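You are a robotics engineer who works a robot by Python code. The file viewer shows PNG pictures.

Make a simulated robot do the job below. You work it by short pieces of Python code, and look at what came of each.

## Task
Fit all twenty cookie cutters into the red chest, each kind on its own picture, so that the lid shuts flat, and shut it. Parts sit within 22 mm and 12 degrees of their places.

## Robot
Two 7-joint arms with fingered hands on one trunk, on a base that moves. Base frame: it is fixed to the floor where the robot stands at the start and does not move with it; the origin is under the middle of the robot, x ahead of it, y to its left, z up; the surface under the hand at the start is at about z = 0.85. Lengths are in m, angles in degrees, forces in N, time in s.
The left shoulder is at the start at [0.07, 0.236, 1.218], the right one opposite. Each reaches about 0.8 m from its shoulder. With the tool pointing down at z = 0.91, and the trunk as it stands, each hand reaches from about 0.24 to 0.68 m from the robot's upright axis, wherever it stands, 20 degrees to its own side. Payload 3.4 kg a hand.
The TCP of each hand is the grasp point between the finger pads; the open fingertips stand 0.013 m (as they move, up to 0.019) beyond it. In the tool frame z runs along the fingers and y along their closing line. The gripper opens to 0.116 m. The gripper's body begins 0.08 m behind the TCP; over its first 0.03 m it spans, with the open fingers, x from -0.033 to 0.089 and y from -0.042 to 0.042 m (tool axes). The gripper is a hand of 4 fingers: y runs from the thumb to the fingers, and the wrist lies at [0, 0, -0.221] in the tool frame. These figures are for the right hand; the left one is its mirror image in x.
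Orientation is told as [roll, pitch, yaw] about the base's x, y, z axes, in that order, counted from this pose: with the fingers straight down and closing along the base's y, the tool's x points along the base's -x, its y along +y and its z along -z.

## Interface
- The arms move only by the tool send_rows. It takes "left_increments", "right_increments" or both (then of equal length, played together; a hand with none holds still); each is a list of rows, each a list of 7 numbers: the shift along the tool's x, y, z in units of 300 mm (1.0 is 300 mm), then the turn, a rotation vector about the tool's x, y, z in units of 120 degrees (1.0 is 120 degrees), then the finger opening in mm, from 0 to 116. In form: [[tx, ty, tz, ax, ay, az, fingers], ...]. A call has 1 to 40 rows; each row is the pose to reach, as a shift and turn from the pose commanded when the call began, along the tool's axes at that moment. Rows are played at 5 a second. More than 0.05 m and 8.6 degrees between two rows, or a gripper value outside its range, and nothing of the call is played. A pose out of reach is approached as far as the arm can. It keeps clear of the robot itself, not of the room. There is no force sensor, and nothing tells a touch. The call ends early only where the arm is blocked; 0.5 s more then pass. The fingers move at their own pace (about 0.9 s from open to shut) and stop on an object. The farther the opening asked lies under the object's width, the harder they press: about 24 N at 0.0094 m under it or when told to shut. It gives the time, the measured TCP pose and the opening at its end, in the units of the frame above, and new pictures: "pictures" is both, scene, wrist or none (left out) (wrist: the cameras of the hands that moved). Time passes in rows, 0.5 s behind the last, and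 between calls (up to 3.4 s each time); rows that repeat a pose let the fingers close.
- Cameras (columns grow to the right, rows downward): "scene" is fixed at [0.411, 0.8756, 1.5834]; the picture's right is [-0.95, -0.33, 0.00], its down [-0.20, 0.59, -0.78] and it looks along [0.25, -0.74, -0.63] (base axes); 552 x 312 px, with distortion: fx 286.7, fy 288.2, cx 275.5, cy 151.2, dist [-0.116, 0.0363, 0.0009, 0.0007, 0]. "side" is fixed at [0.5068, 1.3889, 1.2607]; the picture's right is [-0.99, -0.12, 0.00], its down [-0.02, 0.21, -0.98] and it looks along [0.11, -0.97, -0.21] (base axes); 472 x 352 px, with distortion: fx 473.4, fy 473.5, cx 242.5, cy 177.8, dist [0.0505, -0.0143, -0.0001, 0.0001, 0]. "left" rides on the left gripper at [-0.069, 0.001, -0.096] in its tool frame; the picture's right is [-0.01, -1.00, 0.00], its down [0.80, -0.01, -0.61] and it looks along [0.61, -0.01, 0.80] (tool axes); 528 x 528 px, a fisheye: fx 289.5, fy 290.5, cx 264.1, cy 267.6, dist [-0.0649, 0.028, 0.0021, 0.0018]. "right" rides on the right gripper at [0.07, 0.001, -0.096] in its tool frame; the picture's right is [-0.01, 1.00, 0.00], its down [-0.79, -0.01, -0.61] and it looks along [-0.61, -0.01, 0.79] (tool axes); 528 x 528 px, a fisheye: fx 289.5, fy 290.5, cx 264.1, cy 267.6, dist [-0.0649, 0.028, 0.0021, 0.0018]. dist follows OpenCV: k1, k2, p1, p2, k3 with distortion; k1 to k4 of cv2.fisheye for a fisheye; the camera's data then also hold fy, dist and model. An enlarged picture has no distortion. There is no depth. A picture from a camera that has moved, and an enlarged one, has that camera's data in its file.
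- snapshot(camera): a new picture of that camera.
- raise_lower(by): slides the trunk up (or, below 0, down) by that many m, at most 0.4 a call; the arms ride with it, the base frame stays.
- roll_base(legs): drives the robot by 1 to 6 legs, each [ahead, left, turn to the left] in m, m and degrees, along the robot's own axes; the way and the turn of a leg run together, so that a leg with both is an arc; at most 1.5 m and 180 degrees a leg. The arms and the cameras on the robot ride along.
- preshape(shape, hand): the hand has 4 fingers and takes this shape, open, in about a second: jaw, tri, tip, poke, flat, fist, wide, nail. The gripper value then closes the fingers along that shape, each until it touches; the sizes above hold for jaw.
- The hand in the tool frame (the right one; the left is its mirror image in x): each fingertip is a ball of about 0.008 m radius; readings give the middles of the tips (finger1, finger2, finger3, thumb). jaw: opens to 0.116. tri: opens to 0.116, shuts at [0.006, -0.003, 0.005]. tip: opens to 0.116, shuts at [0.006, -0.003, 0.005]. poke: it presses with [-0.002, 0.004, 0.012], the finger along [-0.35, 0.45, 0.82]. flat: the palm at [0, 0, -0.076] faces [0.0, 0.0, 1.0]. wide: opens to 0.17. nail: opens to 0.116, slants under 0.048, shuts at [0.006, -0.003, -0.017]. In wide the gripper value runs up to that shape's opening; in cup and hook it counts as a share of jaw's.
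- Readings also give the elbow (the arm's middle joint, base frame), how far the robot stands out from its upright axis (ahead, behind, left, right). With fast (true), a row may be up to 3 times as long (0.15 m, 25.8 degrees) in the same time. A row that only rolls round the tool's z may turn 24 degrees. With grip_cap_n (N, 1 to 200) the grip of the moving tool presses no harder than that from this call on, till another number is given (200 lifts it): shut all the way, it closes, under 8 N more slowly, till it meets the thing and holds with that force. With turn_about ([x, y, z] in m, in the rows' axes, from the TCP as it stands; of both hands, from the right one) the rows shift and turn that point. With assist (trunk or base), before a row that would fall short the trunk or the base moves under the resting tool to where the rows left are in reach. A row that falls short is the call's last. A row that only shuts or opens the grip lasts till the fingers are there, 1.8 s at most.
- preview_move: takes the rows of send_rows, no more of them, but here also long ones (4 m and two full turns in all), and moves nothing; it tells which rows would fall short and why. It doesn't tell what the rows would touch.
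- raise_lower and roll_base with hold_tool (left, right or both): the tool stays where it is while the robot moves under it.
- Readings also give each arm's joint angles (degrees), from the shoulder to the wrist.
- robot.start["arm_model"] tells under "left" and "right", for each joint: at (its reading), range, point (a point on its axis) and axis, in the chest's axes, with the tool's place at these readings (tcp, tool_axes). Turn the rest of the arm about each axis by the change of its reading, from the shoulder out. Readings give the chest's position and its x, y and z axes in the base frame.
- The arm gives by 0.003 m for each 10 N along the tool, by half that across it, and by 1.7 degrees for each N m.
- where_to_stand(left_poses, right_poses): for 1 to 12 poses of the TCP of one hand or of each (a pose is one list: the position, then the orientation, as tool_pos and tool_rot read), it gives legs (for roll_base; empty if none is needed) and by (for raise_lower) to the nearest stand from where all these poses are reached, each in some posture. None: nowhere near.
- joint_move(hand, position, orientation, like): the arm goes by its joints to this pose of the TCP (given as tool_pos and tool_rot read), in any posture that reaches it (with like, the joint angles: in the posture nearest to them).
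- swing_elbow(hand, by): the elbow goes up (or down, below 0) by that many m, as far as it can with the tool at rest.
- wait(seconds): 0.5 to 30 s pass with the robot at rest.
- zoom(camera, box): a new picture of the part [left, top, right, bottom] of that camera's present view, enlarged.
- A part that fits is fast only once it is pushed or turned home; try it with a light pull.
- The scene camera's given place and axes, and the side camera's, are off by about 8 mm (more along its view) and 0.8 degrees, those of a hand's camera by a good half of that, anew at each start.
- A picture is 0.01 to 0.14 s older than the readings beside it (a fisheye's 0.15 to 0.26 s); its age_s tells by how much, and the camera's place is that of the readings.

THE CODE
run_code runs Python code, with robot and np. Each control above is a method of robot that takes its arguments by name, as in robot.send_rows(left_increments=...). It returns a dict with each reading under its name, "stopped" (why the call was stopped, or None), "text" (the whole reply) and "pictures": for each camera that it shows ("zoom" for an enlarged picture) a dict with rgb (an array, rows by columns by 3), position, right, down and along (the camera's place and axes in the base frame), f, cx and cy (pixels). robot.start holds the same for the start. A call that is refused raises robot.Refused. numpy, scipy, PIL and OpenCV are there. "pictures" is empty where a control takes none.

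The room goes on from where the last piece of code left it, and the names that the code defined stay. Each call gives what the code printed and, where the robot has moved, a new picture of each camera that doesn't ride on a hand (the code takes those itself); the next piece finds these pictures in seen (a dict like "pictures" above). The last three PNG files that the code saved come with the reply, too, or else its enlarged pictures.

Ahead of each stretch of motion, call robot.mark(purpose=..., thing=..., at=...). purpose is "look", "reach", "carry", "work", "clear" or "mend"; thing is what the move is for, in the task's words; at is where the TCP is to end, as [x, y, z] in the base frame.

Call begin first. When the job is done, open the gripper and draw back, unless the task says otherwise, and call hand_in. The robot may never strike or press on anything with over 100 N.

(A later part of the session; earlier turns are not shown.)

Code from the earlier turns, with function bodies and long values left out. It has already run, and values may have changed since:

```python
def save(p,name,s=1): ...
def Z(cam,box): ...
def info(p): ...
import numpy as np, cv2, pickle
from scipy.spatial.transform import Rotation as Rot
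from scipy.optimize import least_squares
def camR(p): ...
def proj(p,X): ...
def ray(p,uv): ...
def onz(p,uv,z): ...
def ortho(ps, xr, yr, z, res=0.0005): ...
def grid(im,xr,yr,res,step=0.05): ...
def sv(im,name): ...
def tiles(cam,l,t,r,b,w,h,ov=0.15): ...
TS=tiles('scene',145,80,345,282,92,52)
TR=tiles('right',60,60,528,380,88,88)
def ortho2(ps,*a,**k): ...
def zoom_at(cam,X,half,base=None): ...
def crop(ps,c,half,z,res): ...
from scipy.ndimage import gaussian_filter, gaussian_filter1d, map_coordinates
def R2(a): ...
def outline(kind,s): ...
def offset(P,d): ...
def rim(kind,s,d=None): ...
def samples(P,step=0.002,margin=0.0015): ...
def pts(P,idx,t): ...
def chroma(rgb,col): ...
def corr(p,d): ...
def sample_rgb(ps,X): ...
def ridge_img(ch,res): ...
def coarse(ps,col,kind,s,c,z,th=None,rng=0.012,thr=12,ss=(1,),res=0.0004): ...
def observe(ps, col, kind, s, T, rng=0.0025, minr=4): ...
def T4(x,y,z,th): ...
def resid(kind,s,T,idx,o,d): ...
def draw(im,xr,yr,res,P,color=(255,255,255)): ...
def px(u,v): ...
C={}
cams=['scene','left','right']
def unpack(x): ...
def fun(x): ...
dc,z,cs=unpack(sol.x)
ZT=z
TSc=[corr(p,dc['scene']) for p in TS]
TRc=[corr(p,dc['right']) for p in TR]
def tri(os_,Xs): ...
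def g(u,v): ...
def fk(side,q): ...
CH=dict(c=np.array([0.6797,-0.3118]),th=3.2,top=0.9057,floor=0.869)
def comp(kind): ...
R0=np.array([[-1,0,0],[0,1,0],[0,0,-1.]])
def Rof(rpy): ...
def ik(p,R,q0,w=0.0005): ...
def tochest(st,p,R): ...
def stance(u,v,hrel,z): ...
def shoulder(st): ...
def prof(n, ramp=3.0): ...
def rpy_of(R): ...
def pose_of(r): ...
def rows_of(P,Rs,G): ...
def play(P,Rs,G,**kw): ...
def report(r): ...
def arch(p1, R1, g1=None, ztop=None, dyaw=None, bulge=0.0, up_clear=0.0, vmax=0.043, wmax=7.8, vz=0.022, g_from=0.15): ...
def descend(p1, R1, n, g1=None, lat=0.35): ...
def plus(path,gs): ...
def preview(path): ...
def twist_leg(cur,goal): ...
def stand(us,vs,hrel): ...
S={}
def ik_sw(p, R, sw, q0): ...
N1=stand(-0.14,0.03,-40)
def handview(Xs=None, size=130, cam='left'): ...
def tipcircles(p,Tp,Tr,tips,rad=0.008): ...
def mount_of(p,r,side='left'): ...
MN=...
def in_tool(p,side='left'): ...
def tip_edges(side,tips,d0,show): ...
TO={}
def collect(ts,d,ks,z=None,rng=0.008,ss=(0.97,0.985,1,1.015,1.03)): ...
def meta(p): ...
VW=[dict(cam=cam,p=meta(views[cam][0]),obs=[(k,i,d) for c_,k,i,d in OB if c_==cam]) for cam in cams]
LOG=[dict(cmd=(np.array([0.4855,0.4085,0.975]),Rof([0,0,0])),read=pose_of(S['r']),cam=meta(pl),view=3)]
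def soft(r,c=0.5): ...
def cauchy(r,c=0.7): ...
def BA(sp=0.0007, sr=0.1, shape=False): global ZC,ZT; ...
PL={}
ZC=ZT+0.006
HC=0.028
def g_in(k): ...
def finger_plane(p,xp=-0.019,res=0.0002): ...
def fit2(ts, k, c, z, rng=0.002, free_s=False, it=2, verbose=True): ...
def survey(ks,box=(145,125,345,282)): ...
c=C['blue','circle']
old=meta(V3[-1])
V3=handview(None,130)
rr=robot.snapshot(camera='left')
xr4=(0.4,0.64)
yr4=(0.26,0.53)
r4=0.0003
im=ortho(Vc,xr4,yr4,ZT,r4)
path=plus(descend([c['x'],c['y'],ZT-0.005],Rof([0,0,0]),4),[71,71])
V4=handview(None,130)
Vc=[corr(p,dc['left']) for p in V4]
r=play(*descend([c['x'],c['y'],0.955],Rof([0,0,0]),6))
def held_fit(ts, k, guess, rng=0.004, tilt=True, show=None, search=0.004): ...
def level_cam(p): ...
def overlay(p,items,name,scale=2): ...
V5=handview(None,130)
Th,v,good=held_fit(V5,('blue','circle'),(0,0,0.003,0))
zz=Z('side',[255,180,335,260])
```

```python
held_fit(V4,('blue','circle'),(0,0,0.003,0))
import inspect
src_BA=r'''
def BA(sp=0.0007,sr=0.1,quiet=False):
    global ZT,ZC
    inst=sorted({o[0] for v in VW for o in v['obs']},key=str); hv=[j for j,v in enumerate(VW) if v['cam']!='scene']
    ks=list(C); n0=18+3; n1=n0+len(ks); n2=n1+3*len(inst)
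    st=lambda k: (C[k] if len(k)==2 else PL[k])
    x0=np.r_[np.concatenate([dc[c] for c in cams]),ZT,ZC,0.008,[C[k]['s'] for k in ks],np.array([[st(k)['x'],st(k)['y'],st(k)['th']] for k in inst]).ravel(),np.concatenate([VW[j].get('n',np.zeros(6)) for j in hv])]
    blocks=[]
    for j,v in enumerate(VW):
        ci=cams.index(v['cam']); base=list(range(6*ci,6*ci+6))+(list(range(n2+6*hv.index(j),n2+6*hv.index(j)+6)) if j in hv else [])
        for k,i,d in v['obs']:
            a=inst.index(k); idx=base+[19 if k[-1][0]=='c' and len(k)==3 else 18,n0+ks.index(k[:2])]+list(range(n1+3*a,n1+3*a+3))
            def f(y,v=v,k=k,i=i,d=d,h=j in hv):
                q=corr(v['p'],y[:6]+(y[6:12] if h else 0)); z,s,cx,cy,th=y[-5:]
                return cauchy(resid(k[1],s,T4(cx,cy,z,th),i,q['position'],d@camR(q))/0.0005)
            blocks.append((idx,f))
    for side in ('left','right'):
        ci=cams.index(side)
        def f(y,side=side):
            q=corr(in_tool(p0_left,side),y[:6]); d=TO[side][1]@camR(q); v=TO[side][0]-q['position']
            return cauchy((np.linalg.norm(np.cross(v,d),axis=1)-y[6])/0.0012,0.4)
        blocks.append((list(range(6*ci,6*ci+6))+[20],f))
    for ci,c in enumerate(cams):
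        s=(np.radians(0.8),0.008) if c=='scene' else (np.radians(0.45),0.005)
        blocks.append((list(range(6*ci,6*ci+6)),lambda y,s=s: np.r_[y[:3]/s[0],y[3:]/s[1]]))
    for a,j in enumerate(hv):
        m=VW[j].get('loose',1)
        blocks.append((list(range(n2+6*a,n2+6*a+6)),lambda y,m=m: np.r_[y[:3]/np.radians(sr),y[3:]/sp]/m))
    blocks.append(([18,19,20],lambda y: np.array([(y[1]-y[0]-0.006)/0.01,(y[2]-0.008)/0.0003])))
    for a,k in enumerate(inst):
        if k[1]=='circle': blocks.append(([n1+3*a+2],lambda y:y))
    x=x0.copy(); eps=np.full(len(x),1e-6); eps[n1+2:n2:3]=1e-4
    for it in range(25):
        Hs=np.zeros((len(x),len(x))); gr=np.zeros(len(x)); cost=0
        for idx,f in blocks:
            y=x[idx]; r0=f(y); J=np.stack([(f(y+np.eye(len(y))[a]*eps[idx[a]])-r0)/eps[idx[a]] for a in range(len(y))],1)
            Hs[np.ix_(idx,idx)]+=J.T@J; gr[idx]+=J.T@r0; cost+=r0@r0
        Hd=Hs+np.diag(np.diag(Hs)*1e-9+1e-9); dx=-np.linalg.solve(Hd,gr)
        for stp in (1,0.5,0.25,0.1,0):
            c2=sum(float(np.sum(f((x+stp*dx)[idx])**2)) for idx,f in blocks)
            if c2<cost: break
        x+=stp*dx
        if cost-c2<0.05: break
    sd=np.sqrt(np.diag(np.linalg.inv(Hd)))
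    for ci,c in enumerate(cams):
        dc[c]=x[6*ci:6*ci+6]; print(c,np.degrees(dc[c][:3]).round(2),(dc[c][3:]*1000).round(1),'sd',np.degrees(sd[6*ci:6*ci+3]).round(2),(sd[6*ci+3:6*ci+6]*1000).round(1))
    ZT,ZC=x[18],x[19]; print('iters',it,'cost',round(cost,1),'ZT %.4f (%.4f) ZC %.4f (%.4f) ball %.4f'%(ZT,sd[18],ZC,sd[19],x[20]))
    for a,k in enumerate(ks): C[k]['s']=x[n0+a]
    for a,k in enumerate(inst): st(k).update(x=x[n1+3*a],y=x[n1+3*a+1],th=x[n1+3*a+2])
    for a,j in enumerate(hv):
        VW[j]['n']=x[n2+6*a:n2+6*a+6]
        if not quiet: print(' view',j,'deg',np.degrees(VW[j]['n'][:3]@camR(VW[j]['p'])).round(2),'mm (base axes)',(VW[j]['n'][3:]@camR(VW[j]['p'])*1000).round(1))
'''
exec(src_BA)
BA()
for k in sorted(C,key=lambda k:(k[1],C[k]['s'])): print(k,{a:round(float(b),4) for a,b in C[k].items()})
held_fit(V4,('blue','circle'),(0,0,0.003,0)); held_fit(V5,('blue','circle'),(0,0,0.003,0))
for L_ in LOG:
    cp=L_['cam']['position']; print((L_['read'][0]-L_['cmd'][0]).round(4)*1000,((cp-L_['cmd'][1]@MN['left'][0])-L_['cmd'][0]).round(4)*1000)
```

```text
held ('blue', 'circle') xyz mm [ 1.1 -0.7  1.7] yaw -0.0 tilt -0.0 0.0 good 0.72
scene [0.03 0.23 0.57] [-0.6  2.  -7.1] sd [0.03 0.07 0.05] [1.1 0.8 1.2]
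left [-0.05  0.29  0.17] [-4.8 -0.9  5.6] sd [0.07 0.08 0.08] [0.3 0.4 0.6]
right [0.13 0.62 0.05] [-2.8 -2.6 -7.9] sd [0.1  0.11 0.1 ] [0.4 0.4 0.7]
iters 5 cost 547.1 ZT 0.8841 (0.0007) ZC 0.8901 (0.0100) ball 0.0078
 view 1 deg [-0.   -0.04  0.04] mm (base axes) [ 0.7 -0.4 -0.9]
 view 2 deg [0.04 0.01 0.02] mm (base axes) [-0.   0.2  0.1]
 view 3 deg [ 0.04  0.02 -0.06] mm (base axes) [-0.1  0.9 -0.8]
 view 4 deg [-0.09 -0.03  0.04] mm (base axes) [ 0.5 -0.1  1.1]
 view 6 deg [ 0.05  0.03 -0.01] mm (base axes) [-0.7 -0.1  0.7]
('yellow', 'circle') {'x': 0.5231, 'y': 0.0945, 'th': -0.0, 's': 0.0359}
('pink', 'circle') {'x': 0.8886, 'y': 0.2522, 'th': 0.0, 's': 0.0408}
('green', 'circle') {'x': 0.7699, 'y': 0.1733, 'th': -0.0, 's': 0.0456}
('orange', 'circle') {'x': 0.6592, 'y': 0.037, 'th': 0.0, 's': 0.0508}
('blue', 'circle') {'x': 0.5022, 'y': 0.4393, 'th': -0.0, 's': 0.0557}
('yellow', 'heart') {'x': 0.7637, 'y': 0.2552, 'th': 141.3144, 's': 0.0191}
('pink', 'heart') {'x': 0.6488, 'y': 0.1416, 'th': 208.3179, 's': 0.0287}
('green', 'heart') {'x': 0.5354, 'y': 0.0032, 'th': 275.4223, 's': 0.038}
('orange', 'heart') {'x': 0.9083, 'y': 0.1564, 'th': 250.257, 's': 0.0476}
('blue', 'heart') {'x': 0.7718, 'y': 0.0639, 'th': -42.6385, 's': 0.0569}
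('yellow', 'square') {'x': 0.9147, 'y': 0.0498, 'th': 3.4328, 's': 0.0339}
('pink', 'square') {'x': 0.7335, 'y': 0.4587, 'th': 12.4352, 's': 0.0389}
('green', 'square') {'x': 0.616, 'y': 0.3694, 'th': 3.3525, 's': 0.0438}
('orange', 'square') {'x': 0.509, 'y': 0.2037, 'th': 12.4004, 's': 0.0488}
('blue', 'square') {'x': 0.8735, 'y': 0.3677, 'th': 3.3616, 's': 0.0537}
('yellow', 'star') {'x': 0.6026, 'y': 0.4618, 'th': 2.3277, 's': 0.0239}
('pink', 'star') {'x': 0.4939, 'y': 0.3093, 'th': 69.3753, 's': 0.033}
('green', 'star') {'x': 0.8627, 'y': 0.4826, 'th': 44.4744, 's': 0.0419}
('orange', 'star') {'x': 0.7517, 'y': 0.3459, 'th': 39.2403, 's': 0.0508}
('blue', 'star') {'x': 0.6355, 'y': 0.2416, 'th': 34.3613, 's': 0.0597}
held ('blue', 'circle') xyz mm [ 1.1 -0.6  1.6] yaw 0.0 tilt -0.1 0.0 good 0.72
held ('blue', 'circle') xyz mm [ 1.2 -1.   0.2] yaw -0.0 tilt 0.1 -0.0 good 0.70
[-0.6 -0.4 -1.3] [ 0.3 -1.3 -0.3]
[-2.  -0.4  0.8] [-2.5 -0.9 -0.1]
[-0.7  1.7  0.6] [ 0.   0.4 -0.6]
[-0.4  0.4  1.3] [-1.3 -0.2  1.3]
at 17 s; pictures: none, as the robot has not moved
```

```python
def remap_pt(oldp,newp,X):
    d=(X-oldp['position'])@camR(oldp).T; return newp['position']+d@camR(newp)
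nS=corr(TS[0],dc['scene']); nR=corr(TR[0],dc['right']+VW[2]['n']); Q={}
for n,a,b in [('top FL',(269,634),(267,634)),('top NL',(297,1157),(294,1158)),('top NR',(823,1126),(821,1127)),('star pt',(548,953),(636,962)),('star R',(614,995),(700,1004)),('heart tip',(303,863),(402,877)),
  ('bottom NL',(170,1171),(296,1173)),('div cross',(502,890),(533,894)),('knob top',(367,315),(387,320)),('lid FR',(492,76),(581,122)),('lid NR',(564,567),(649,593)),('lid NL',(68,641),(179,664)),('lid FL',(2,150),(110,191))]:
    Q[n]=tri([nS['position'],nR['position']],[remap_pt(TSc[0],nS,g(*a)),remap_pt(TRc[0],nR,g(*b))]); print(n,Q[n].round(4))
CH.update(c=((Q['top FL']+Q['top NR'])/2)[:2],top=np.mean([Q[n][2] for n in('top FL','top NL','top NR')]),floor=np.mean([Q[n][2] for n in('star pt','star R','heart tip')]))
print(CH)
leg=twist_leg(np.array([0,0,0.]),N1); print(leg)
robot.mark(purpose='carry',thing='blue round cookie cutter',at=[*comp('circle'),0.89])
r=robot.roll_base(legs=[leg]); print(r['text'])
S['p'],S['R']=pose_of(r); S['r']=r
V6=handview(None,130)
Th,v,good=held_fit(V6,('blue','circle'),(0,0,0.0,0))
overlay(V6[-1],[(corr(level_cam(V6[-1]),dc['left']),('blue','circle'),Th,(255,255,255))],'a.png')
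```

```text
top FL [ 0.8041 -0.1779  0.8985]
top NL [ 0.5381 -0.1915  0.8987]
top NR [ 0.5537 -0.4592  0.8986]
star pt [ 0.6546 -0.3837  0.8621]
star R [ 0.6319 -0.4201  0.8612]
heart tip [ 0.7027 -0.253   0.8616]
bottom NL [ 0.539  -0.1939  0.8531]
div cross [ 0.6788 -0.3173  0.8863]
knob top [ 0.9724 -0.2399  0.8915]
lid FR [ 1.1232 -0.3528  0.8627]
lid NR [ 0.8603 -0.3906  0.8629]
lid NL [ 0.8222 -0.1282  0.8611]
lid FL [ 1.0834 -0.0901  0.8633]
{'c': array([ 0.67891422, -0.3185389 ]), 'th': 3.2, 'top': np.float64(0.8986162162420115), 'floor': np.float64(0.8616248730760253)}
[0.14560991097872342, -0.12081335155851139, -31.7]
time_s: 19.9
left_tool_pos: [0.7644, -0.0519, 0.9537]
left_tool_rot: [-0.1, 0.1, -32.2]
left_finger_gap: 0.0663
left_shape: jaw
left_fingertips: [[-0.019, 0.0389, 0.0053], [0.0191, 0.0394, 0.0053], [0.0185, -0.0406, 0.0047], [-0.0185, -0.0415, 0.0047]]
left_joint angles: [46.5, 59.4, -35.4, 81.7, -112.9, 101.1, -80.1]
left_elbow: [0.5209, 0.1319, 1.1303]
right_tool_pos: [0.467, -0.5931, 1.1603]
right_tool_rot: [-0.1, 0.0, -32.5]
right_finger_gap: 0.1159
right_shape: jaw
right_fingertips: [[0.0182, 0.0668, 0.0052], [-0.0185, 0.0667, 0.0065], [-0.0192, -0.0665, 0.0053], [0.0196, -0.0662, 0.0046]]
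right_joint angles: [95.7, 29.9, -67.7, 73.2, -92.6, 115.4, 133.8]
right_elbow: [0.1888, -0.6184, 1.2528]
trunk travel left (down, up): [-0.724, 0.216]
robot x, y, heading: [0.1069, -0.1467, -32.3]
stands out: [0.596, 0.263, 0.535, 0.423]
chest position: [0.111, -0.1541, 1.2177]
chest axes: [[0.8448, -0.535, -0.0027], [0.535, 0.8448, -0.0011], [0.0029, -0.0005, 1.0]]
held ('blue', 'circle') xyz mm [ 1.4 -0.7  0.4] yaw 0.0 tilt 0.1 -0.4 good 0.62
at 20 s; pictures: scene, side, a.png
```

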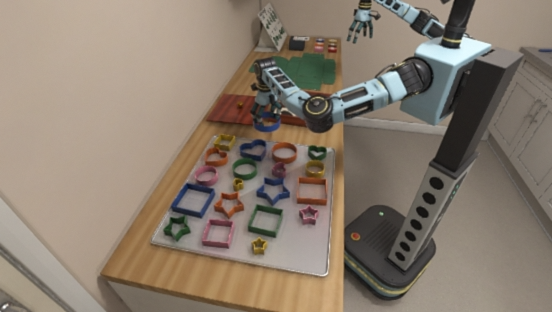

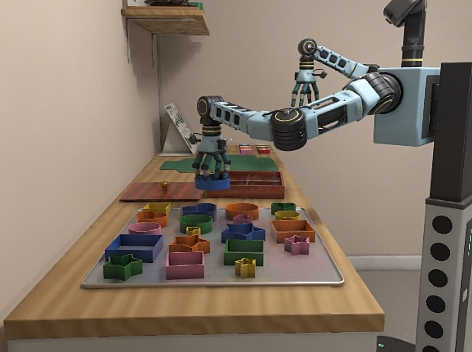

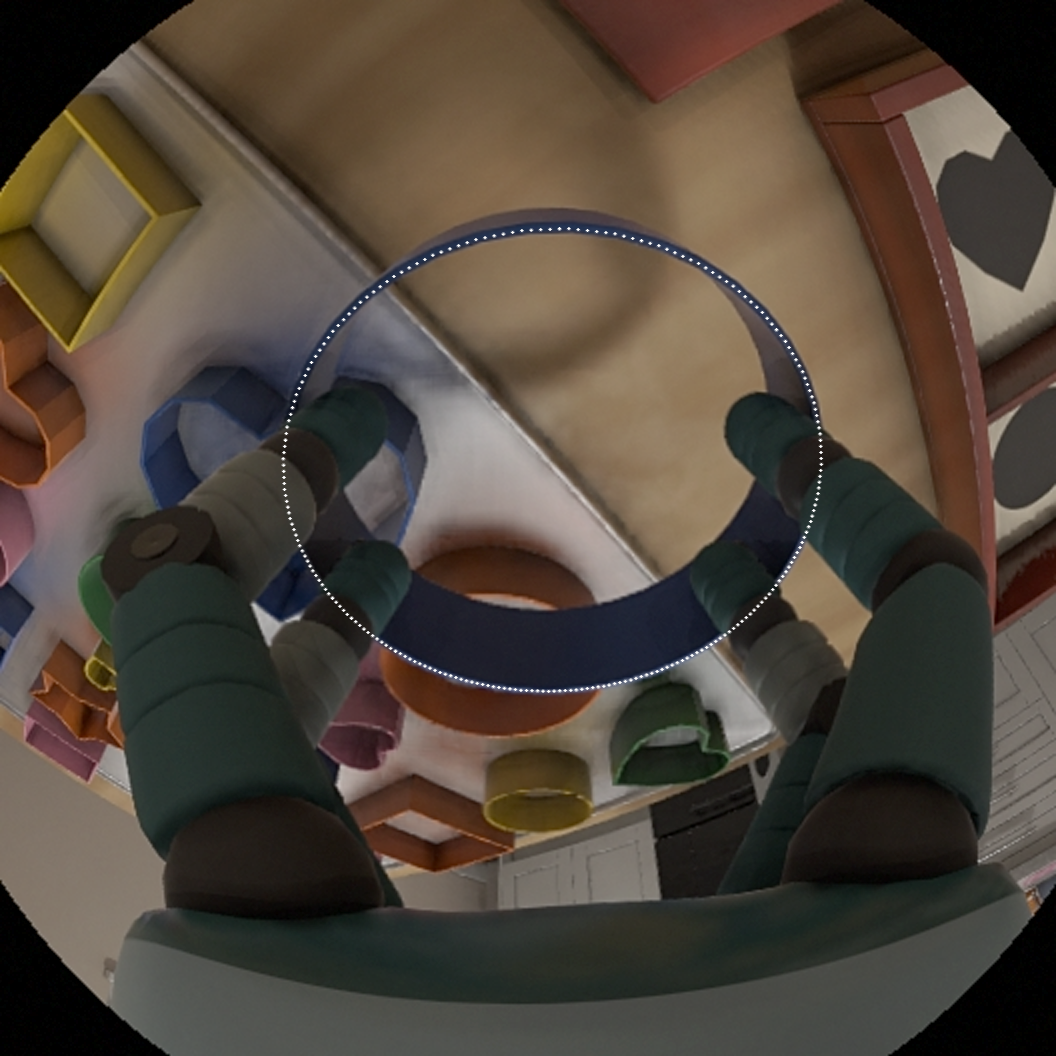

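```python
S['p']=np.array([0.7644,-0.0523,0.955]); S['R']=Rof([0,0,-32.3])
def settle(path,n=2): return plus(path,[path[2][-1]]*n)
tgt=np.r_[comp('circle')-R2(-32.3)@[0.0013,-0.0008],0.937]
path=settle(arch(tgt,S['R']),1)
preview(path)
r=play(*path)
V7=handview(None,130); LOG.append(dict(cmd=(S['p'],S['R']),read=pose_of(r),cam=meta(V7[-1])))
Th,v,good=held_fit(V7,('blue','circle'),(0,0,0.0,0))
overlay(V7[-1],[(corr(level_cam(V7[-1]),dc['left']),('blue','circle'),Th,(255,255,255))],'a.png')
Vc=[corr(p,dc['left']) for p in V7]
def chest_lines(im,xr,yr,res,col=(255,255,255),inner=0.125,div=0.0025):
    for sx in (1,-1):
        for sy in (1,-1):
            P=np.array([[div,div],[inner,div],[inner,inner],[div,inner]])*[sx,sy]; draw(im,xr,yr,res,P@R2(CH['th']).T+CH['c'],col)
xr5=(0.52,0.83); yr5=(-0.48,-0.16); r5=0.0004
ims=[]
for z_ in (CH['floor'],CH['top']):
    im=ortho(Vc,xr5,yr5,z_,r5); chest_lines(im,xr5,yr5,r5); ims.append(im)
sv(np.hstack(ims),'b.png')
```

```text
12 rows: every row is in reach
left fingertips at the last pose, as now bent (base frame): [[0.65, -0.234, 0.931], [0.617, -0.213, 0.931], [0.575, -0.281, 0.931], [0.607, -0.301, 0.931]]
t 22.4 stopped=None pos [ 0.6123 -0.2575  0.9365] rot [0.0, 0.2, -32.2] gap 66.3 | err mm [ 0.5  0.3 -0.5] deg [0.11 0.17 0.1 ] | q [  55   40  -56  100 -115  103  -40] elbow z 1.104 chest z 1.217
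held ('blue', 'circle') xyz mm [ 1.4 -0.9 -0.2] yaw -0.0 tilt -0.3 -0.3 good 0.64
at 22 s; pictures: scene, side, a.png, b.png
```

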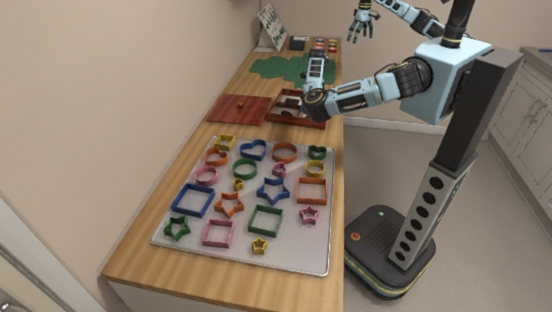

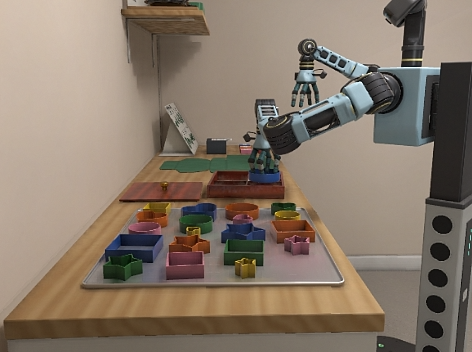

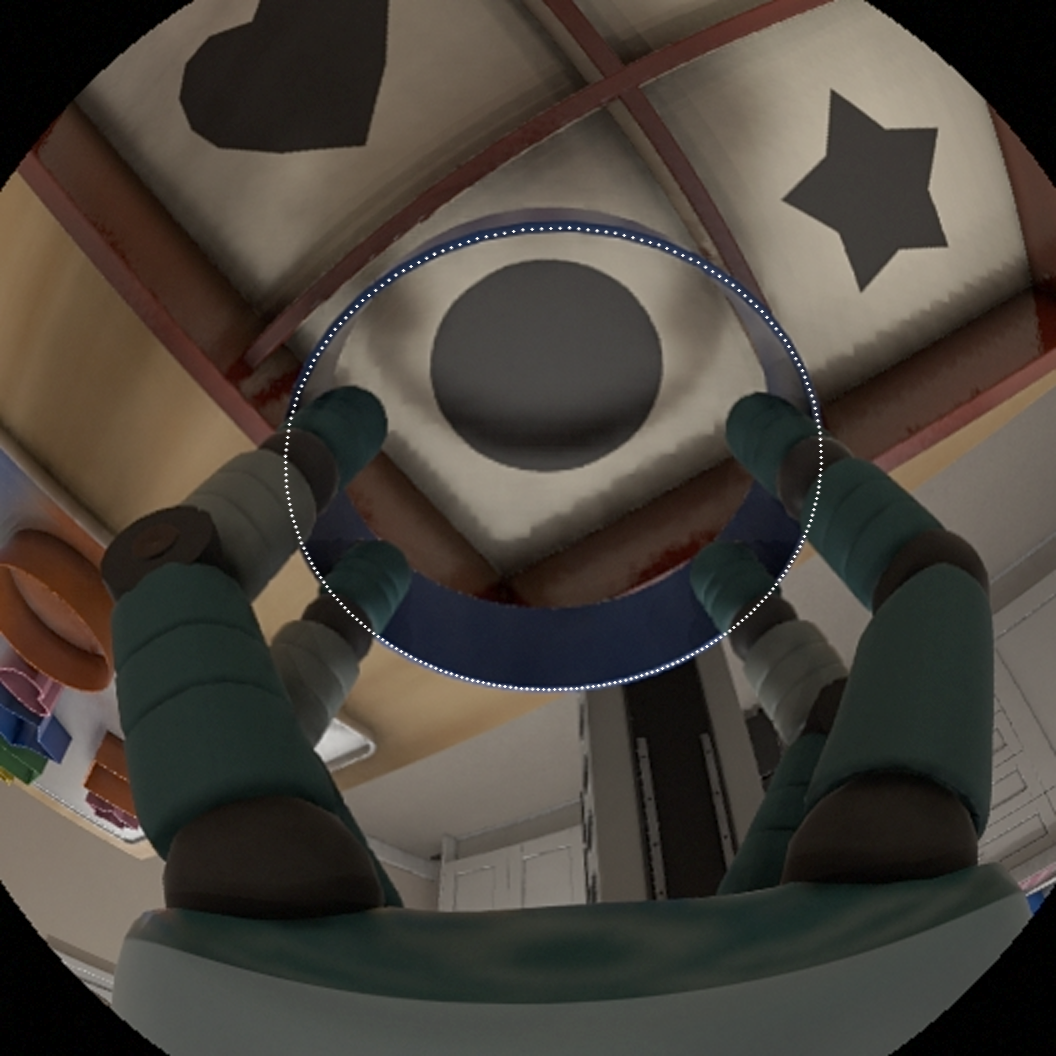

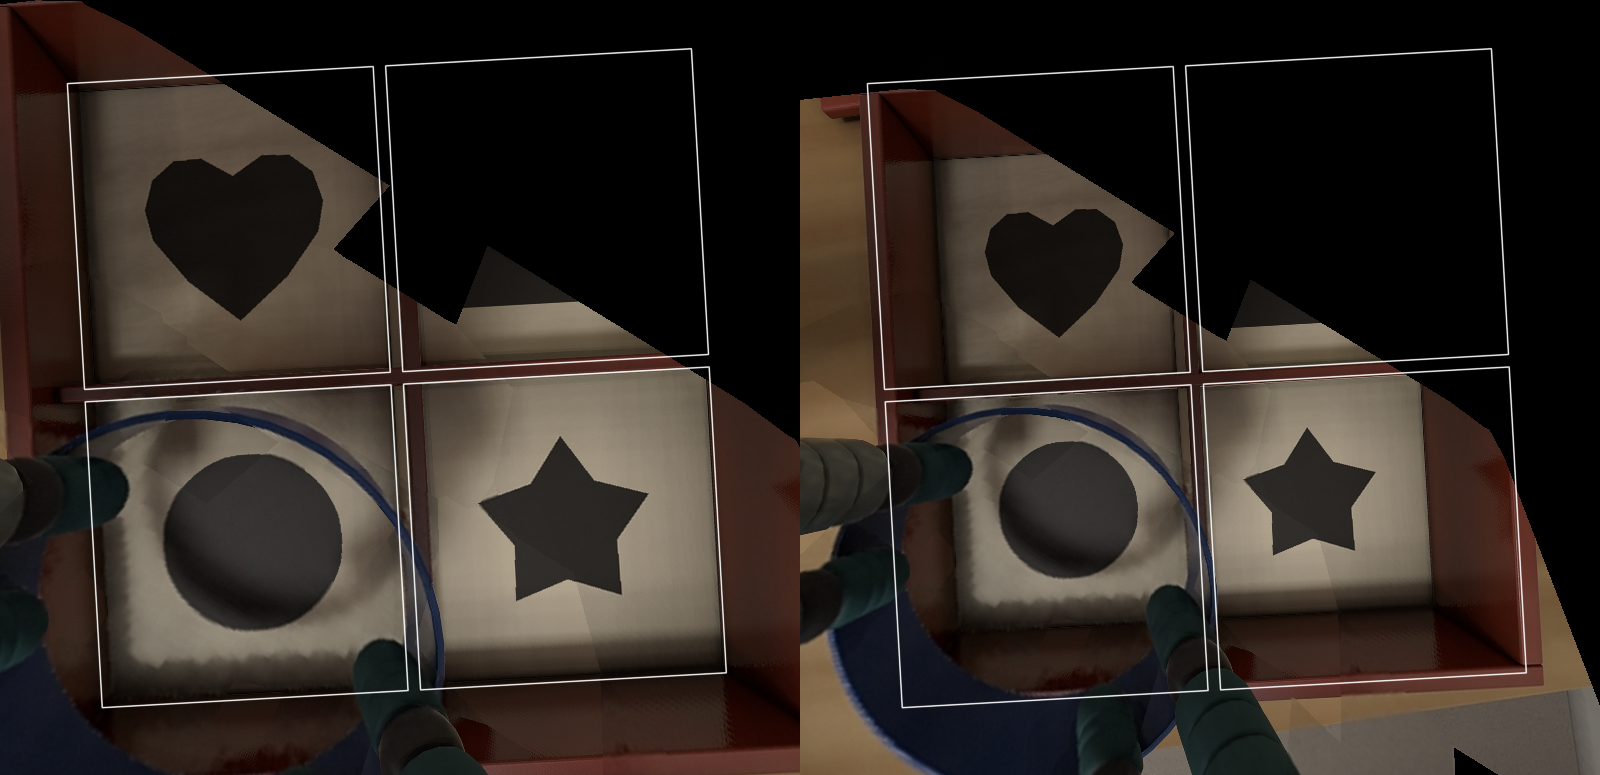

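```python
_resid0=resid
def observe_pic(ps,kind,s,T,rng=0.004):
    P=outline(kind,s); i,t=samples(P); q,n=pts(P,i,t)
    d=np.arange(-rng-0.002,rng+0.002,0.0001); X=(q[:,None]+d[None,:,None]*n[:,None])@T[:3,:2].T+T[:3,3]
    rgb,ok=sample_rgb(ps,X); ok=ok.all(1); lum=rgb.mean(2)
    g_=gaussian_filter1d(lum,3,axis=1,order=1); g_[:,abs(d)>rng]=0; j=g_.argmax(1); ar=np.arange(len(j))
    ins=rgb[ar,np.clip(j-15,0,None)]; out=rgb[ar,np.clip(j+15,0,len(d)-1)]
    ok&=(out.mean(1)>ins.mean(1)*1.35)&(ins.max(1)-ins.min(1)<0.25*ins.max(1)+4)&(out[:,0]>=out[:,2])&(out[:,1]>0.72*out[:,0])
    Y=(q+d[j][:,None]*n)@T[:3,:2].T+T[:3,3]
    return i[ok],Y[ok],len(i)
def fit_pic(ps,kind,c,z,free_s=True):
    x=np.array([c['x'],c['y'],c['th'],c['s']]); o=ps[0]['position']
    for rg in (0.005,0.003,0.0015):
        i,Y,n=observe_pic(ps,kind,x[3],T4(x[0],x[1],z,x[2]),rg); xs=x.copy()
        if len(i)<8: return None
        x=least_squares(lambda y: np.r_[cauchy((resid(kind,y[3],T4(y[0],y[1],z,y[2]),i,o,Y-o)-0.001)/0.0005),(y[2]-xs[2])*0.05,(y[3]-c['s'])/(0.002 if free_s else 1e-6)],x,x_scale=[1e-3,1e-3,1,1e-3]).x
    d=(Y-o)@camR(ps[0]).T; d/=np.linalg.norm(d,axis=1,keepdims=True)
    return dict(x=x[0],y=x[1],th=x[2],s=x[3],n=len(i)/n),i,d
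for kind in ('circle','star','heart','square'):
    xy=comp(kind)+(R2(3.2)@[-0.003,0] if kind=='heart' else 0); C['pic',kind]=dict(x=xy[0],y=xy[1],th=3.2,s=0.036)
C['pic','heart'].update(x=0.7355,y=-0.254)
VW.append(dict(cam='left',p=meta(V7[0]),obs=[])); j7=len(VW)-1
for j,ts,d,kinds in ((0,TS,dc['scene'],('circle','star','heart','square')),(2,TR,dc['right']+VW[2]['n'],('circle','star','heart','square')),(j7,V7,dc['left'],('circle','star','heart'))):
    for kind in kinds:
        f,i,dd=fit_pic([corr(p,d) for p in ts],kind,C['pic',kind],CH['floor']); print(j,kind,{a:round(float(b),4) for a,b in f.items()})
        VW[j]['obs']=[o for o in VW[j]['obs'] if o[0]!=('pic',kind)]+[(('pic',kind),i,dd)]
src_BA2=src_BA.replace("idx=base+[19 if k[-1][0]=='c' and len(k)==3 else 18,","idx=base+[19 if (k[-1][0]=='c' and len(k)==3) or k[0]=='pic' else 18,").replace("return cauchy(resid(k[1],s,T4(cx,cy,z,th),i,q['position'],d@camR(q))/0.0005)","pic=k[0]=='pic'\n                return cauchy((resid(k[1],s,T4(cx,cy,z-HC*pic,th),i,q['position'],d@camR(q))-0.001*pic)/0.0005)")
exec(src_BA2); BA()
for kind in ('circle','star','heart','square'): print(kind,{a:round(float(b),4) for a,b in C['pic',kind].items()})
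```

```text
0 circle {'x': 0.6114, 'y': -0.258, 'th': 3.1992, 's': 0.0362, 'n': 0.4688}
0 star {'x': 0.6187, 'y': -0.3853, 'th': 3.1223, 's': 0.0363, 'n': 0.59}
0 heart {'x': 0.736, 'y': -0.2508, 'th': 3.4184, 's': 0.0366, 'n': 0.2222}
0 square {'x': 0.7461, 'y': -0.378, 'th': 3.2742, 's': 0.0364, 'n': 0.4714}
2 circle {'x': 0.6116, 'y': -0.258, 'th': 3.1994, 's': 0.0365, 'n': 1.0}
2 star {'x': 0.6189, 'y': -0.3856, 'th': 3.2486, 's': 0.0366, 'n': 1.0}
2 heart {'x': 0.7362, 'y': -0.2509, 'th': 3.3352, 's': 0.0368, 'n': 1.0}
2 square {'x': 0.7463, 'y': -0.3783, 'th': 3.2266, 's': 0.0364, 'n': 0.8929}
7 circle {'x': 0.6129, 'y': -0.2609, 'th': 3.1998, 's': 0.0358, 'n': 1.0}
7 star {'x': 0.62, 'y': -0.3857, 'th': 3.3573, 's': 0.036, 'n': 1.0}
7 heart {'x': 0.7347, 'y': -0.2542, 'th': 3.218, 's': 0.0359, 'n': 1.0}
scene [0.02 0.22 0.57] [-0.7  2.1 -8.6] sd [0.02 0.05 0.04] [0.9 0.7 1. ]
left [-0.01  0.28  0.14] [-4.9 -0.8  5.6] sd [0.07 0.06 0.07] [0.3 0.4 0.6]
right [0.11 0.66 0.07] [-3.1 -2.7 -7.9] sd [0.1 0.1 0.1] [0.4 0.4 0.6]
iters 10 cost 636.6 ZT 0.8832 (0.0007) ZC 0.8884 (0.0007) ball 0.0078
 view 1 deg [-0.02 -0.02  0.03] mm (base axes) [ 0.6 -0.7 -1.2]
 view 2 deg [0.01 0.02 0.  ] mm (base axes) [-0.2 -0.5 -0.1]
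 view 3 deg [ 0.03  0.04 -0.07] mm (base axes) [-0.1  1.  -1.4]
 view 4 deg [-0.09 -0.04  0.03] mm (base axes) [0.5 0.  0.2]
 view 6 deg [ 0.07  0.04 -0.  ] mm (base axes) [-0.6  0.1 -0. ]
 view 7 deg [ 0.03 -0.04  0.01] mm (base axes) [0.  0.9 2.6]
circle {'x': 0.6118, 'y': -0.2592, 'th': -0.0, 's': 0.0366}
star {'x': 0.6191, 'y': -0.387, 'th': 3.2503, 's': 0.0367}
heart {'x': 0.7367, 'y': -0.2521, 'th': 3.2386, 's': 0.0369}
square {'x': 0.7468, 'y': -0.3797, 'th': 3.2492, 's': 0.0365}
at 22 s; pictures: none, as the robot has not moved
```

```python
lib4=r'''
def T_of_cam(q):
    T=np.eye(4); T[:3,:3]=camR(q).T; T[:3,3]=q['position']; return T
def hand_T(p,n):
    # level frame of the hand in the base frame, from a hand picture and its fitted pose error n
    return T_of_cam(corr(p,dc['left']+n))@np.linalg.inv(T_of_cam(corr(level_cam(p),dc['left'])))
def yaw_of(T): return np.degrees(np.arctan2(T[1,0],T[0,0]))
def wrap(a,m=360): return (a+m/2)%m-m/2
def goal_cmd(Th_true,Twant):
    # commanded pose that brings the hand from its true pose to Twant (shift and yaw only)
    dy=wrap(yaw_of(Twant)-yaw_of(Th_true))
    return S['p']+Twant[:3,3]-Th_true[:3,3], Rot.from_euler('z',dy,degrees=True).as_matrix()@S['R']
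def hidden_by(o,X,k,T):
    # is the line from o to X cut by the wall of cutter k at pose T (top rim)?
    Ri=T[:3,:3]; ol=(o-T[:3,3])@Ri; d=(X-T[:3,3])@Ri-ol; hid=np.zeros(len(X),bool)
    Po=offset(outline(k[1],C[k[:2]]['s']),0.0008).astype(np.float32); Pi=offset(outline(k[1],C[k[:2]]['s']),-0.0028).astype(np.float32)
    from matplotlib.path import Path
    A=Path(Po); B=Path(Pi); ins=[]; outs=[]
    for z in np.linspace(0,-HC,8):
        w=(ol+d*((z-ol[2])/d[:,2])[:,None])[:,:2]; outs.append(~A.contains_points(w)); ins.append(B.contains_points(w))
    return ~(np.all(ins,0)|np.all(outs,0))
def inside(P,w):
    x,y=w[:,0][:,None],w[:,1][:,None]; a=P[None]; b=np.roll(P,-1,0)[None]
    c=((a[...,1]>y)!=(b[...,1]>y))&(x<(b[...,0]-a[...,0])*(y-a[...,1])/(b[...,1]-a[...,1]+1e-15)+a[...,0]); return c.sum(1)%2==1
def hidden_by(o,X,k,T):
    Ri=T[:3,:3]; ol=(o-T[:3,3])@Ri; d=(X-T[:3,3])@Ri-ol
    Po=offset(outline(k[1],C[k[:2]]['s']),0.0008); Pi=offset(outline(k[1],C[k[:2]]['s']),-0.0028); ins=[]; outs=[]
    for z in np.linspace(0,-HC,8):
        w=(ol+d*((z-ol[2])/d[:,2])[:,None])[:,:2]; outs.append(~inside(Po,w)); ins.append(inside(Pi,w))
    return ~(np.all(ins,0)|np.all(outs,0))
def locate(V,feats,held=None,n0=None,first=0.004,sp=0.002):
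    # feats: (key, pose, z, sd of its pose). Gives the hand's true pose and the features' poses
    p=V[0]; n=np.zeros(6) if n0 is None else n0.copy(); poses=np.array([[f[1]['x'],f[1]['y'],f[1]['th']] for f in feats]); pri=poses.copy()
    for rg in (first,0.0025,0.0015):
        tc=[corr(t,dc['left']+n) for t in V]; o=tc[0]['position']; M=camR(tc[0]); ob=[]; Thd=None if held is None else hand_T(p,n)@held[1]
        for (k,_,z,sd),c in zip(feats,poses):
            s=C[k[:2]]['s']; T=T4(c[0],c[1],z,c[2])
            if k[0]=='pic': i,Y,m=observe_pic(tc,k[1],s,T,rg)
            else: i,Y,_,m=observe(tc,k[0],k[1],s,T,rng=rg,minr=6)
            if held is not None and len(i): vis=~hidden_by(o,Y,held[0],Thd); i,Y=i[vis],Y[vis]
            d=(Y-o)@M.T; ob.append((i,d/np.linalg.norm(d,axis=1,keepdims=True),m))
        def res(x):
            q=corr(p,dc['left']+x[:6]); M=camR(q); ps=x[6:].reshape(-1,3)
            return [resid(f[0][1],C[f[0][:2]]['s'],T4(c[0],c[1],f[2],c[2]),i,q['position'],d@M)-0.001*(f[0][0]=='pic') if len(i) else np.zeros(0) for f,c,(i,d,m) in zip(feats,ps,ob)]
        sds=np.array([[f[3],f[3],f[3]*1000] for f in feats])
        def fun(x): return np.concatenate([cauchy(e/max(0.0005,rg/5)) for e in res(x)]+[x[:3]/np.radians(0.12),x[3:6]/sp,((x[6:].reshape(-1,3)-pri)/sds).ravel()])
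        x=least_squares(fun,np.r_[n,poses.ravel()],x_scale=np.r_[[1e-3]*6,[1e-3,1e-3,1]*len(feats)]).x; n=x[:6]; poses=x[6:].reshape(-1,3)
    Tt=hand_T(p,n); out={}
    print(' hand true - commanded mm',((Tt[:3,3]-S['p'])*1000).round(1),'yaw %.2f'%wrap(yaw_of(Tt)-yaw_of(S['R']@R0.T)))
    for f,c,c0,e,(i,d,m) in zip(feats,poses,pri,res(x),ob):
        out[f[0]]=dict(x=c[0],y=c[1],th=c[2]); print('  ',f[0],'shift mm',((c-c0)[:2]*1000).round(1),'deg %.1f'%(c-c0)[2],'good %d of %d seen, %d all'%((abs(e)<0.0005).sum(),len(e),m))
    return Tt,n,out,[(f[0],i,d) for f,(i,d,m) in zip(feats,ob)]
'''
open('lib4.py','w').write(lib4); exec(lib4)
def picf(kinds): return [(('pic',k),C['pic',k],ZC-HC,0.0002) for k in kinds]
Th,v,good=held_fit(V7,('blue','circle'),(0,0,0.0,0))
Tt,n,out,ob=locate(V7,picf(('circle','star','heart')),held=(('blue','circle'),Th),first=0.005)
pc=C['pic','circle']
Tw=T4(pc['x'],pc['y'],ZC+0.0003,yaw_of(Tt))@np.linalg.inv(T4(*v[:3],0))
p1,R1=goal_cmd(Tt,Tw); print(p1,p1-S['p'])
robot.mark(purpose='carry',thing='blue round cookie cutter',at=list(p1))
r=play(*descend(p1,R1,6,lat=0.3))
robot.mark(purpose='clear',thing='blue round cookie cutter',at=list(p1))
r=play([p1],[R1],[42.0])
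V8=handview(None,130)
PL['blue','circle','c']=dict(x=pc['x'],y=pc['y'],th=0.0)
Tt,n,out,ob=locate(V8,picf(('circle','star','heart'))+[(('blue','circle','c'),PL['blue','circle','c'],ZC,0.003)],first=0.005)
PL.update({k:c for k,c in out.items() if k[0]!='pic'}); VW.append(dict(cam='left',p=meta(V8[0]),obs=ob,n=n))
q=corr(V8[-1],dc['left']+n); cc=PL['blue','circle','c']
overlay(V8[-1],[(q,('blue','circle'),T4(cc['x'],cc['y'],ZC,0),(255,255,255))],'a.png')
```

```text
held ('blue', 'circle') xyz mm [ 1.2 -0.7 -0.3] yaw 0.0 tilt -0.3 -0.3 good 0.64
 hand true - commanded mm [0.3 0.  1.5] yaw 0.05
   ('pic', 'circle') shift mm [ 0. -0.] deg 0.0 good 96 of 96 seen, 96 all
   ('pic', 'star') shift mm [0.  0.1] deg 0.1 good 100 of 100 seen, 100 all
   ('pic', 'heart') shift mm [-0.1 -0.1] deg -0.0 good 90 of 90 seen, 90 all
[ 0.61080523 -0.25789169  0.88742904] [-0.00101911 -0.00010867 -0.04957096]
t 23.8 stopped=None pos [ 0.611  -0.2572  0.8918] rot [0.0, 0.1, -32.3] gap 66.5 | err mm [0.2 0.7 4.4] deg [0.05 0.08 0.  ] | q [  52   39  -59   97 -118   97  -42] elbow z 1.087 chest z 1.219
t 24.7 stopped=None pos [ 0.6107 -0.2565  0.8875] rot [0.0, 0.1, -32.2] gap 44.2 | err mm [-0.1  1.4  0.1] deg [0.05 0.08 0.1 ] | q [  51   39  -59   97 -118   97  -42] elbow z 1.090 chest z 1.218
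 hand true - commanded mm [-1.2 -0.4 -2.6] yaw 0.06
   ('pic', 'circle') shift mm [ 0.2 -0.1] deg 0.0 good 73 of 79 seen, 96 all
   ('pic', 'star') shift mm [0.1 0.2] deg -0.0 good 90 of 96 seen, 100 all
   ('pic', 'heart') shift mm [-0.2 -0.1] deg 0.0 good 52 of 53 seen, 90 all
   ('blue', 'circle', 'c') shift mm [-3.1  1.3] deg -0.0 good 58 of 69 seen, 96 all
at 25 s; pictures: scene, side, a.png
```

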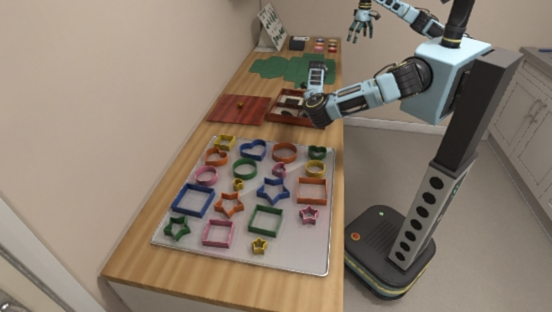

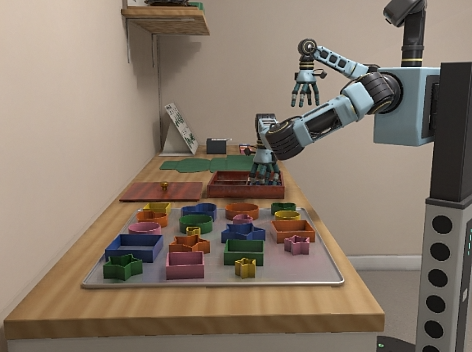

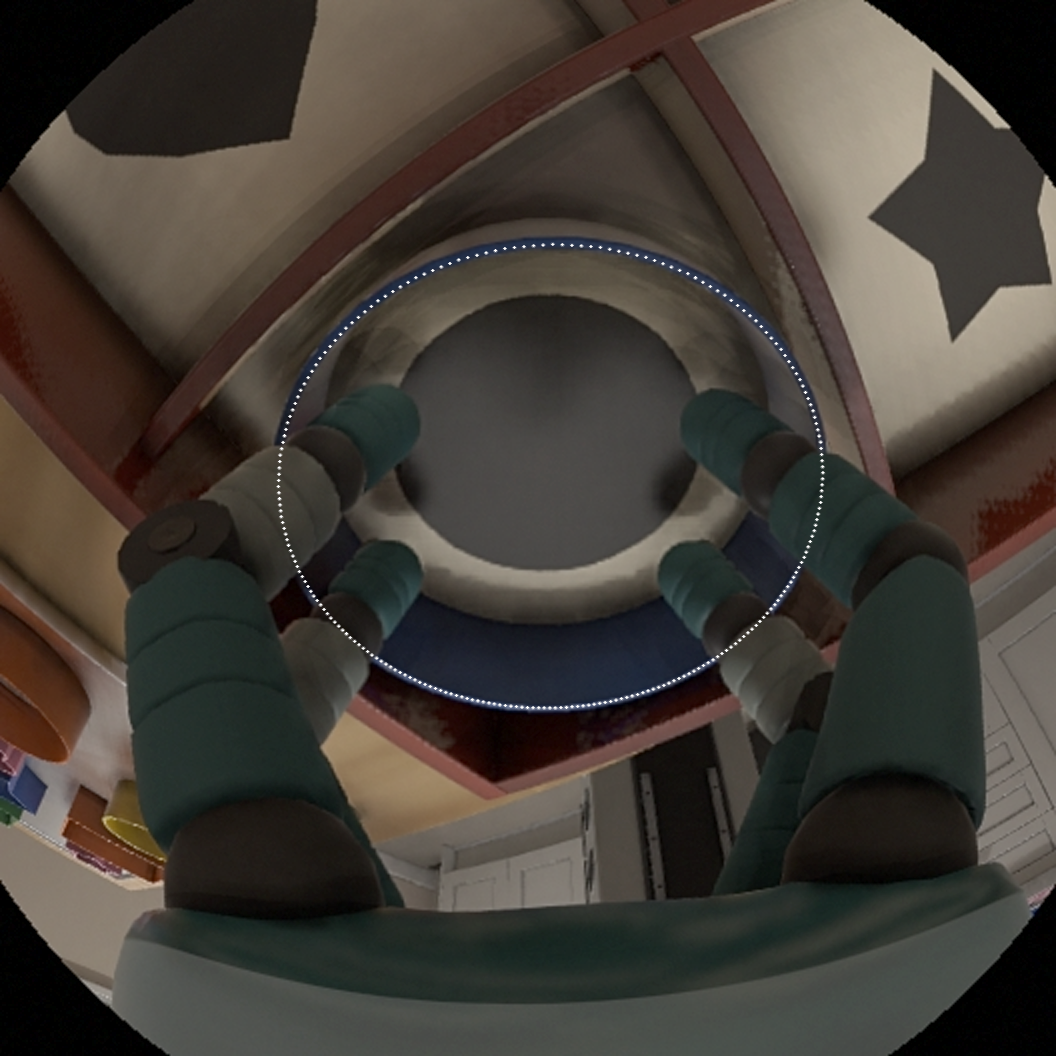

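```python
VW[j7]['loose']=5
BA()
def look(size=130):
    r=robot.wait(seconds=0.5); S['r']=r; report(r); V=handview(None,size)
    LOG.append(dict(cmd=(S['p'],S['R']),read=pose_of(r),cam=meta(V[-1]))); return V
def trayf(near,excl=(),rad=0.17):
    return [(k,C[k],ZT,0.0003) for k in LEFT if k not in excl and np.hypot(C[k]['x']-near[0],C[k]['y']-near[1])<rad]
LEFT=[k for k in C if k[0]!='pic' and k!=('blue','circle')]
k=('orange','circle'); c=C[k]
robot.mark(purpose='reach',thing='orange round cookie cutter',at=[c['x'],c['y'],ZT-0.006])
path=arch([c['x'],c['y'],ZT+0.028],S['R'],ztop=0.935,up_clear=0.03)
preview(path); print(np.round(path[0],3))
r=play(*path)
V=look()
Tt,n,out,ob=locate(V,trayf((c['x'],c['y'])))
VW.append(dict(cam='left',p=meta(V[0]),obs=[o for o in ob if len(o[1])>10],n=n))
q=corr(V[-1],dc['left']+n)
overlay(V[-1],[(q,kk,T4(cc['x'],cc['y'],ZT,cc['th']),(255,255,255)) for kk,cc in out.items()],'a.png')
```

```text
scene [0.04 0.22 0.54] [-0.3  2.  -7.7] sd [0.02 0.05 0.04] [0.9 0.7 1. ]
left [0.07 0.3  0.13] [-4.8 -0.5  6. ] sd [0.06 0.06 0.07] [0.3 0.4 0.6]
right [0.12 0.68 0.04] [-3.  -2.6 -7.9] sd [0.1 0.1 0.1] [0.4 0.4 0.6]
iters 2 cost 681.9 ZT 0.8841 (0.0007) ZC 0.8898 (0.0007) ball 0.0078
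 view 1 deg [-0.    0.02  0.04] mm (base axes) [ 0.6 -0.8 -0.7]
 view 2 deg [0.03 0.01 0.02] mm (base axes) [ 0.  -0.1  0.1]
 view 3 deg [ 0.04  0.1  -0.06] mm (base axes) [-0.   0.7 -0.6]
 view 4 deg [-0.08 -0.01  0.04] mm (base axes) [ 0.6 -0.2  1.2]
 view 6 deg [0.03 0.07 0.  ] mm (base axes) [-0.6 -0.1  0.8]
 view 7 deg [-0.03 -0.17  0.03] mm (base axes) [-0.5  2.1  3.7]
 view 8 deg [-0.07 -0.16 -0.02] mm (base axes) [-0.2  1.  -0.7]
14 rows: every row is in reach
left fingertips at the last pose, as now bent (base frame): [[0.692, 0.053, 0.906], [0.66, 0.074, 0.907], [0.628, 0.024, 0.906], [0.66, 0.003, 0.906]]
[[ 0.611 -0.258  0.891]
 [ 0.611 -0.258  0.908]
 [ 0.611 -0.257  0.928]
 [ 0.612 -0.249  0.935]
 [ 0.616 -0.224  0.935]
 [ 0.623 -0.186  0.935]
 [ 0.629 -0.145  0.935]
 [ 0.636 -0.105  0.935]
 [ 0.643 -0.064  0.935]
 [ 0.649 -0.023  0.935]
 [ 0.655  0.012  0.934]
 [ 0.658  0.032  0.926]
 [ 0.659  0.037  0.915]
 [ 0.659  0.037  0.912]]
t 27.9 stopped=None pos [0.6603 0.0366 0.9095] rot [-0.1, 0.1, -32.2] gap 42.1 | err mm [ 1.1 -0.1 -2.6] deg [-0.03  0.14  0.1 ] | q [ 33  97 -52 111 -91  70 -74] elbow z 1.235 chest z 1.218
t 28.4 stopped=None pos [0.66   0.0365 0.9094] rot [-0.1, 0.1, -32.2] gap 42.1 | err mm [ 0.8 -0.2 -2.7] deg [-0.03  0.14  0.1 ] | q [ 33  97 -52 111 -91  70 -73] elbow z 1.235 chest z 1.218
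 hand true - commanded mm [ 0.1  0.5 -1.1] yaw 0.19
   ('blue', 'heart') shift mm [ 0.2 -0. ] deg -0.0 good 101 of 102 seen, 148 all
   ('pink', 'heart') shift mm [-0.2  0.2] deg -0.1 good 6 of 6 seen, 64 all
   ('orange', 'circle') shift mm [ 0.  -0.1] deg 0.0 good 67 of 67 seen, 96 all
   ('yellow', 'circle') shift mm [ 0.1 -0. ] deg -0.0 good 75 of 96 seen, 96 all
   ('green', 'heart') shift mm [-0.1  0. ] deg -0.2 good 14 of 15 seen, 92 all
at 28 s; pictures: scene, side, a.png
```

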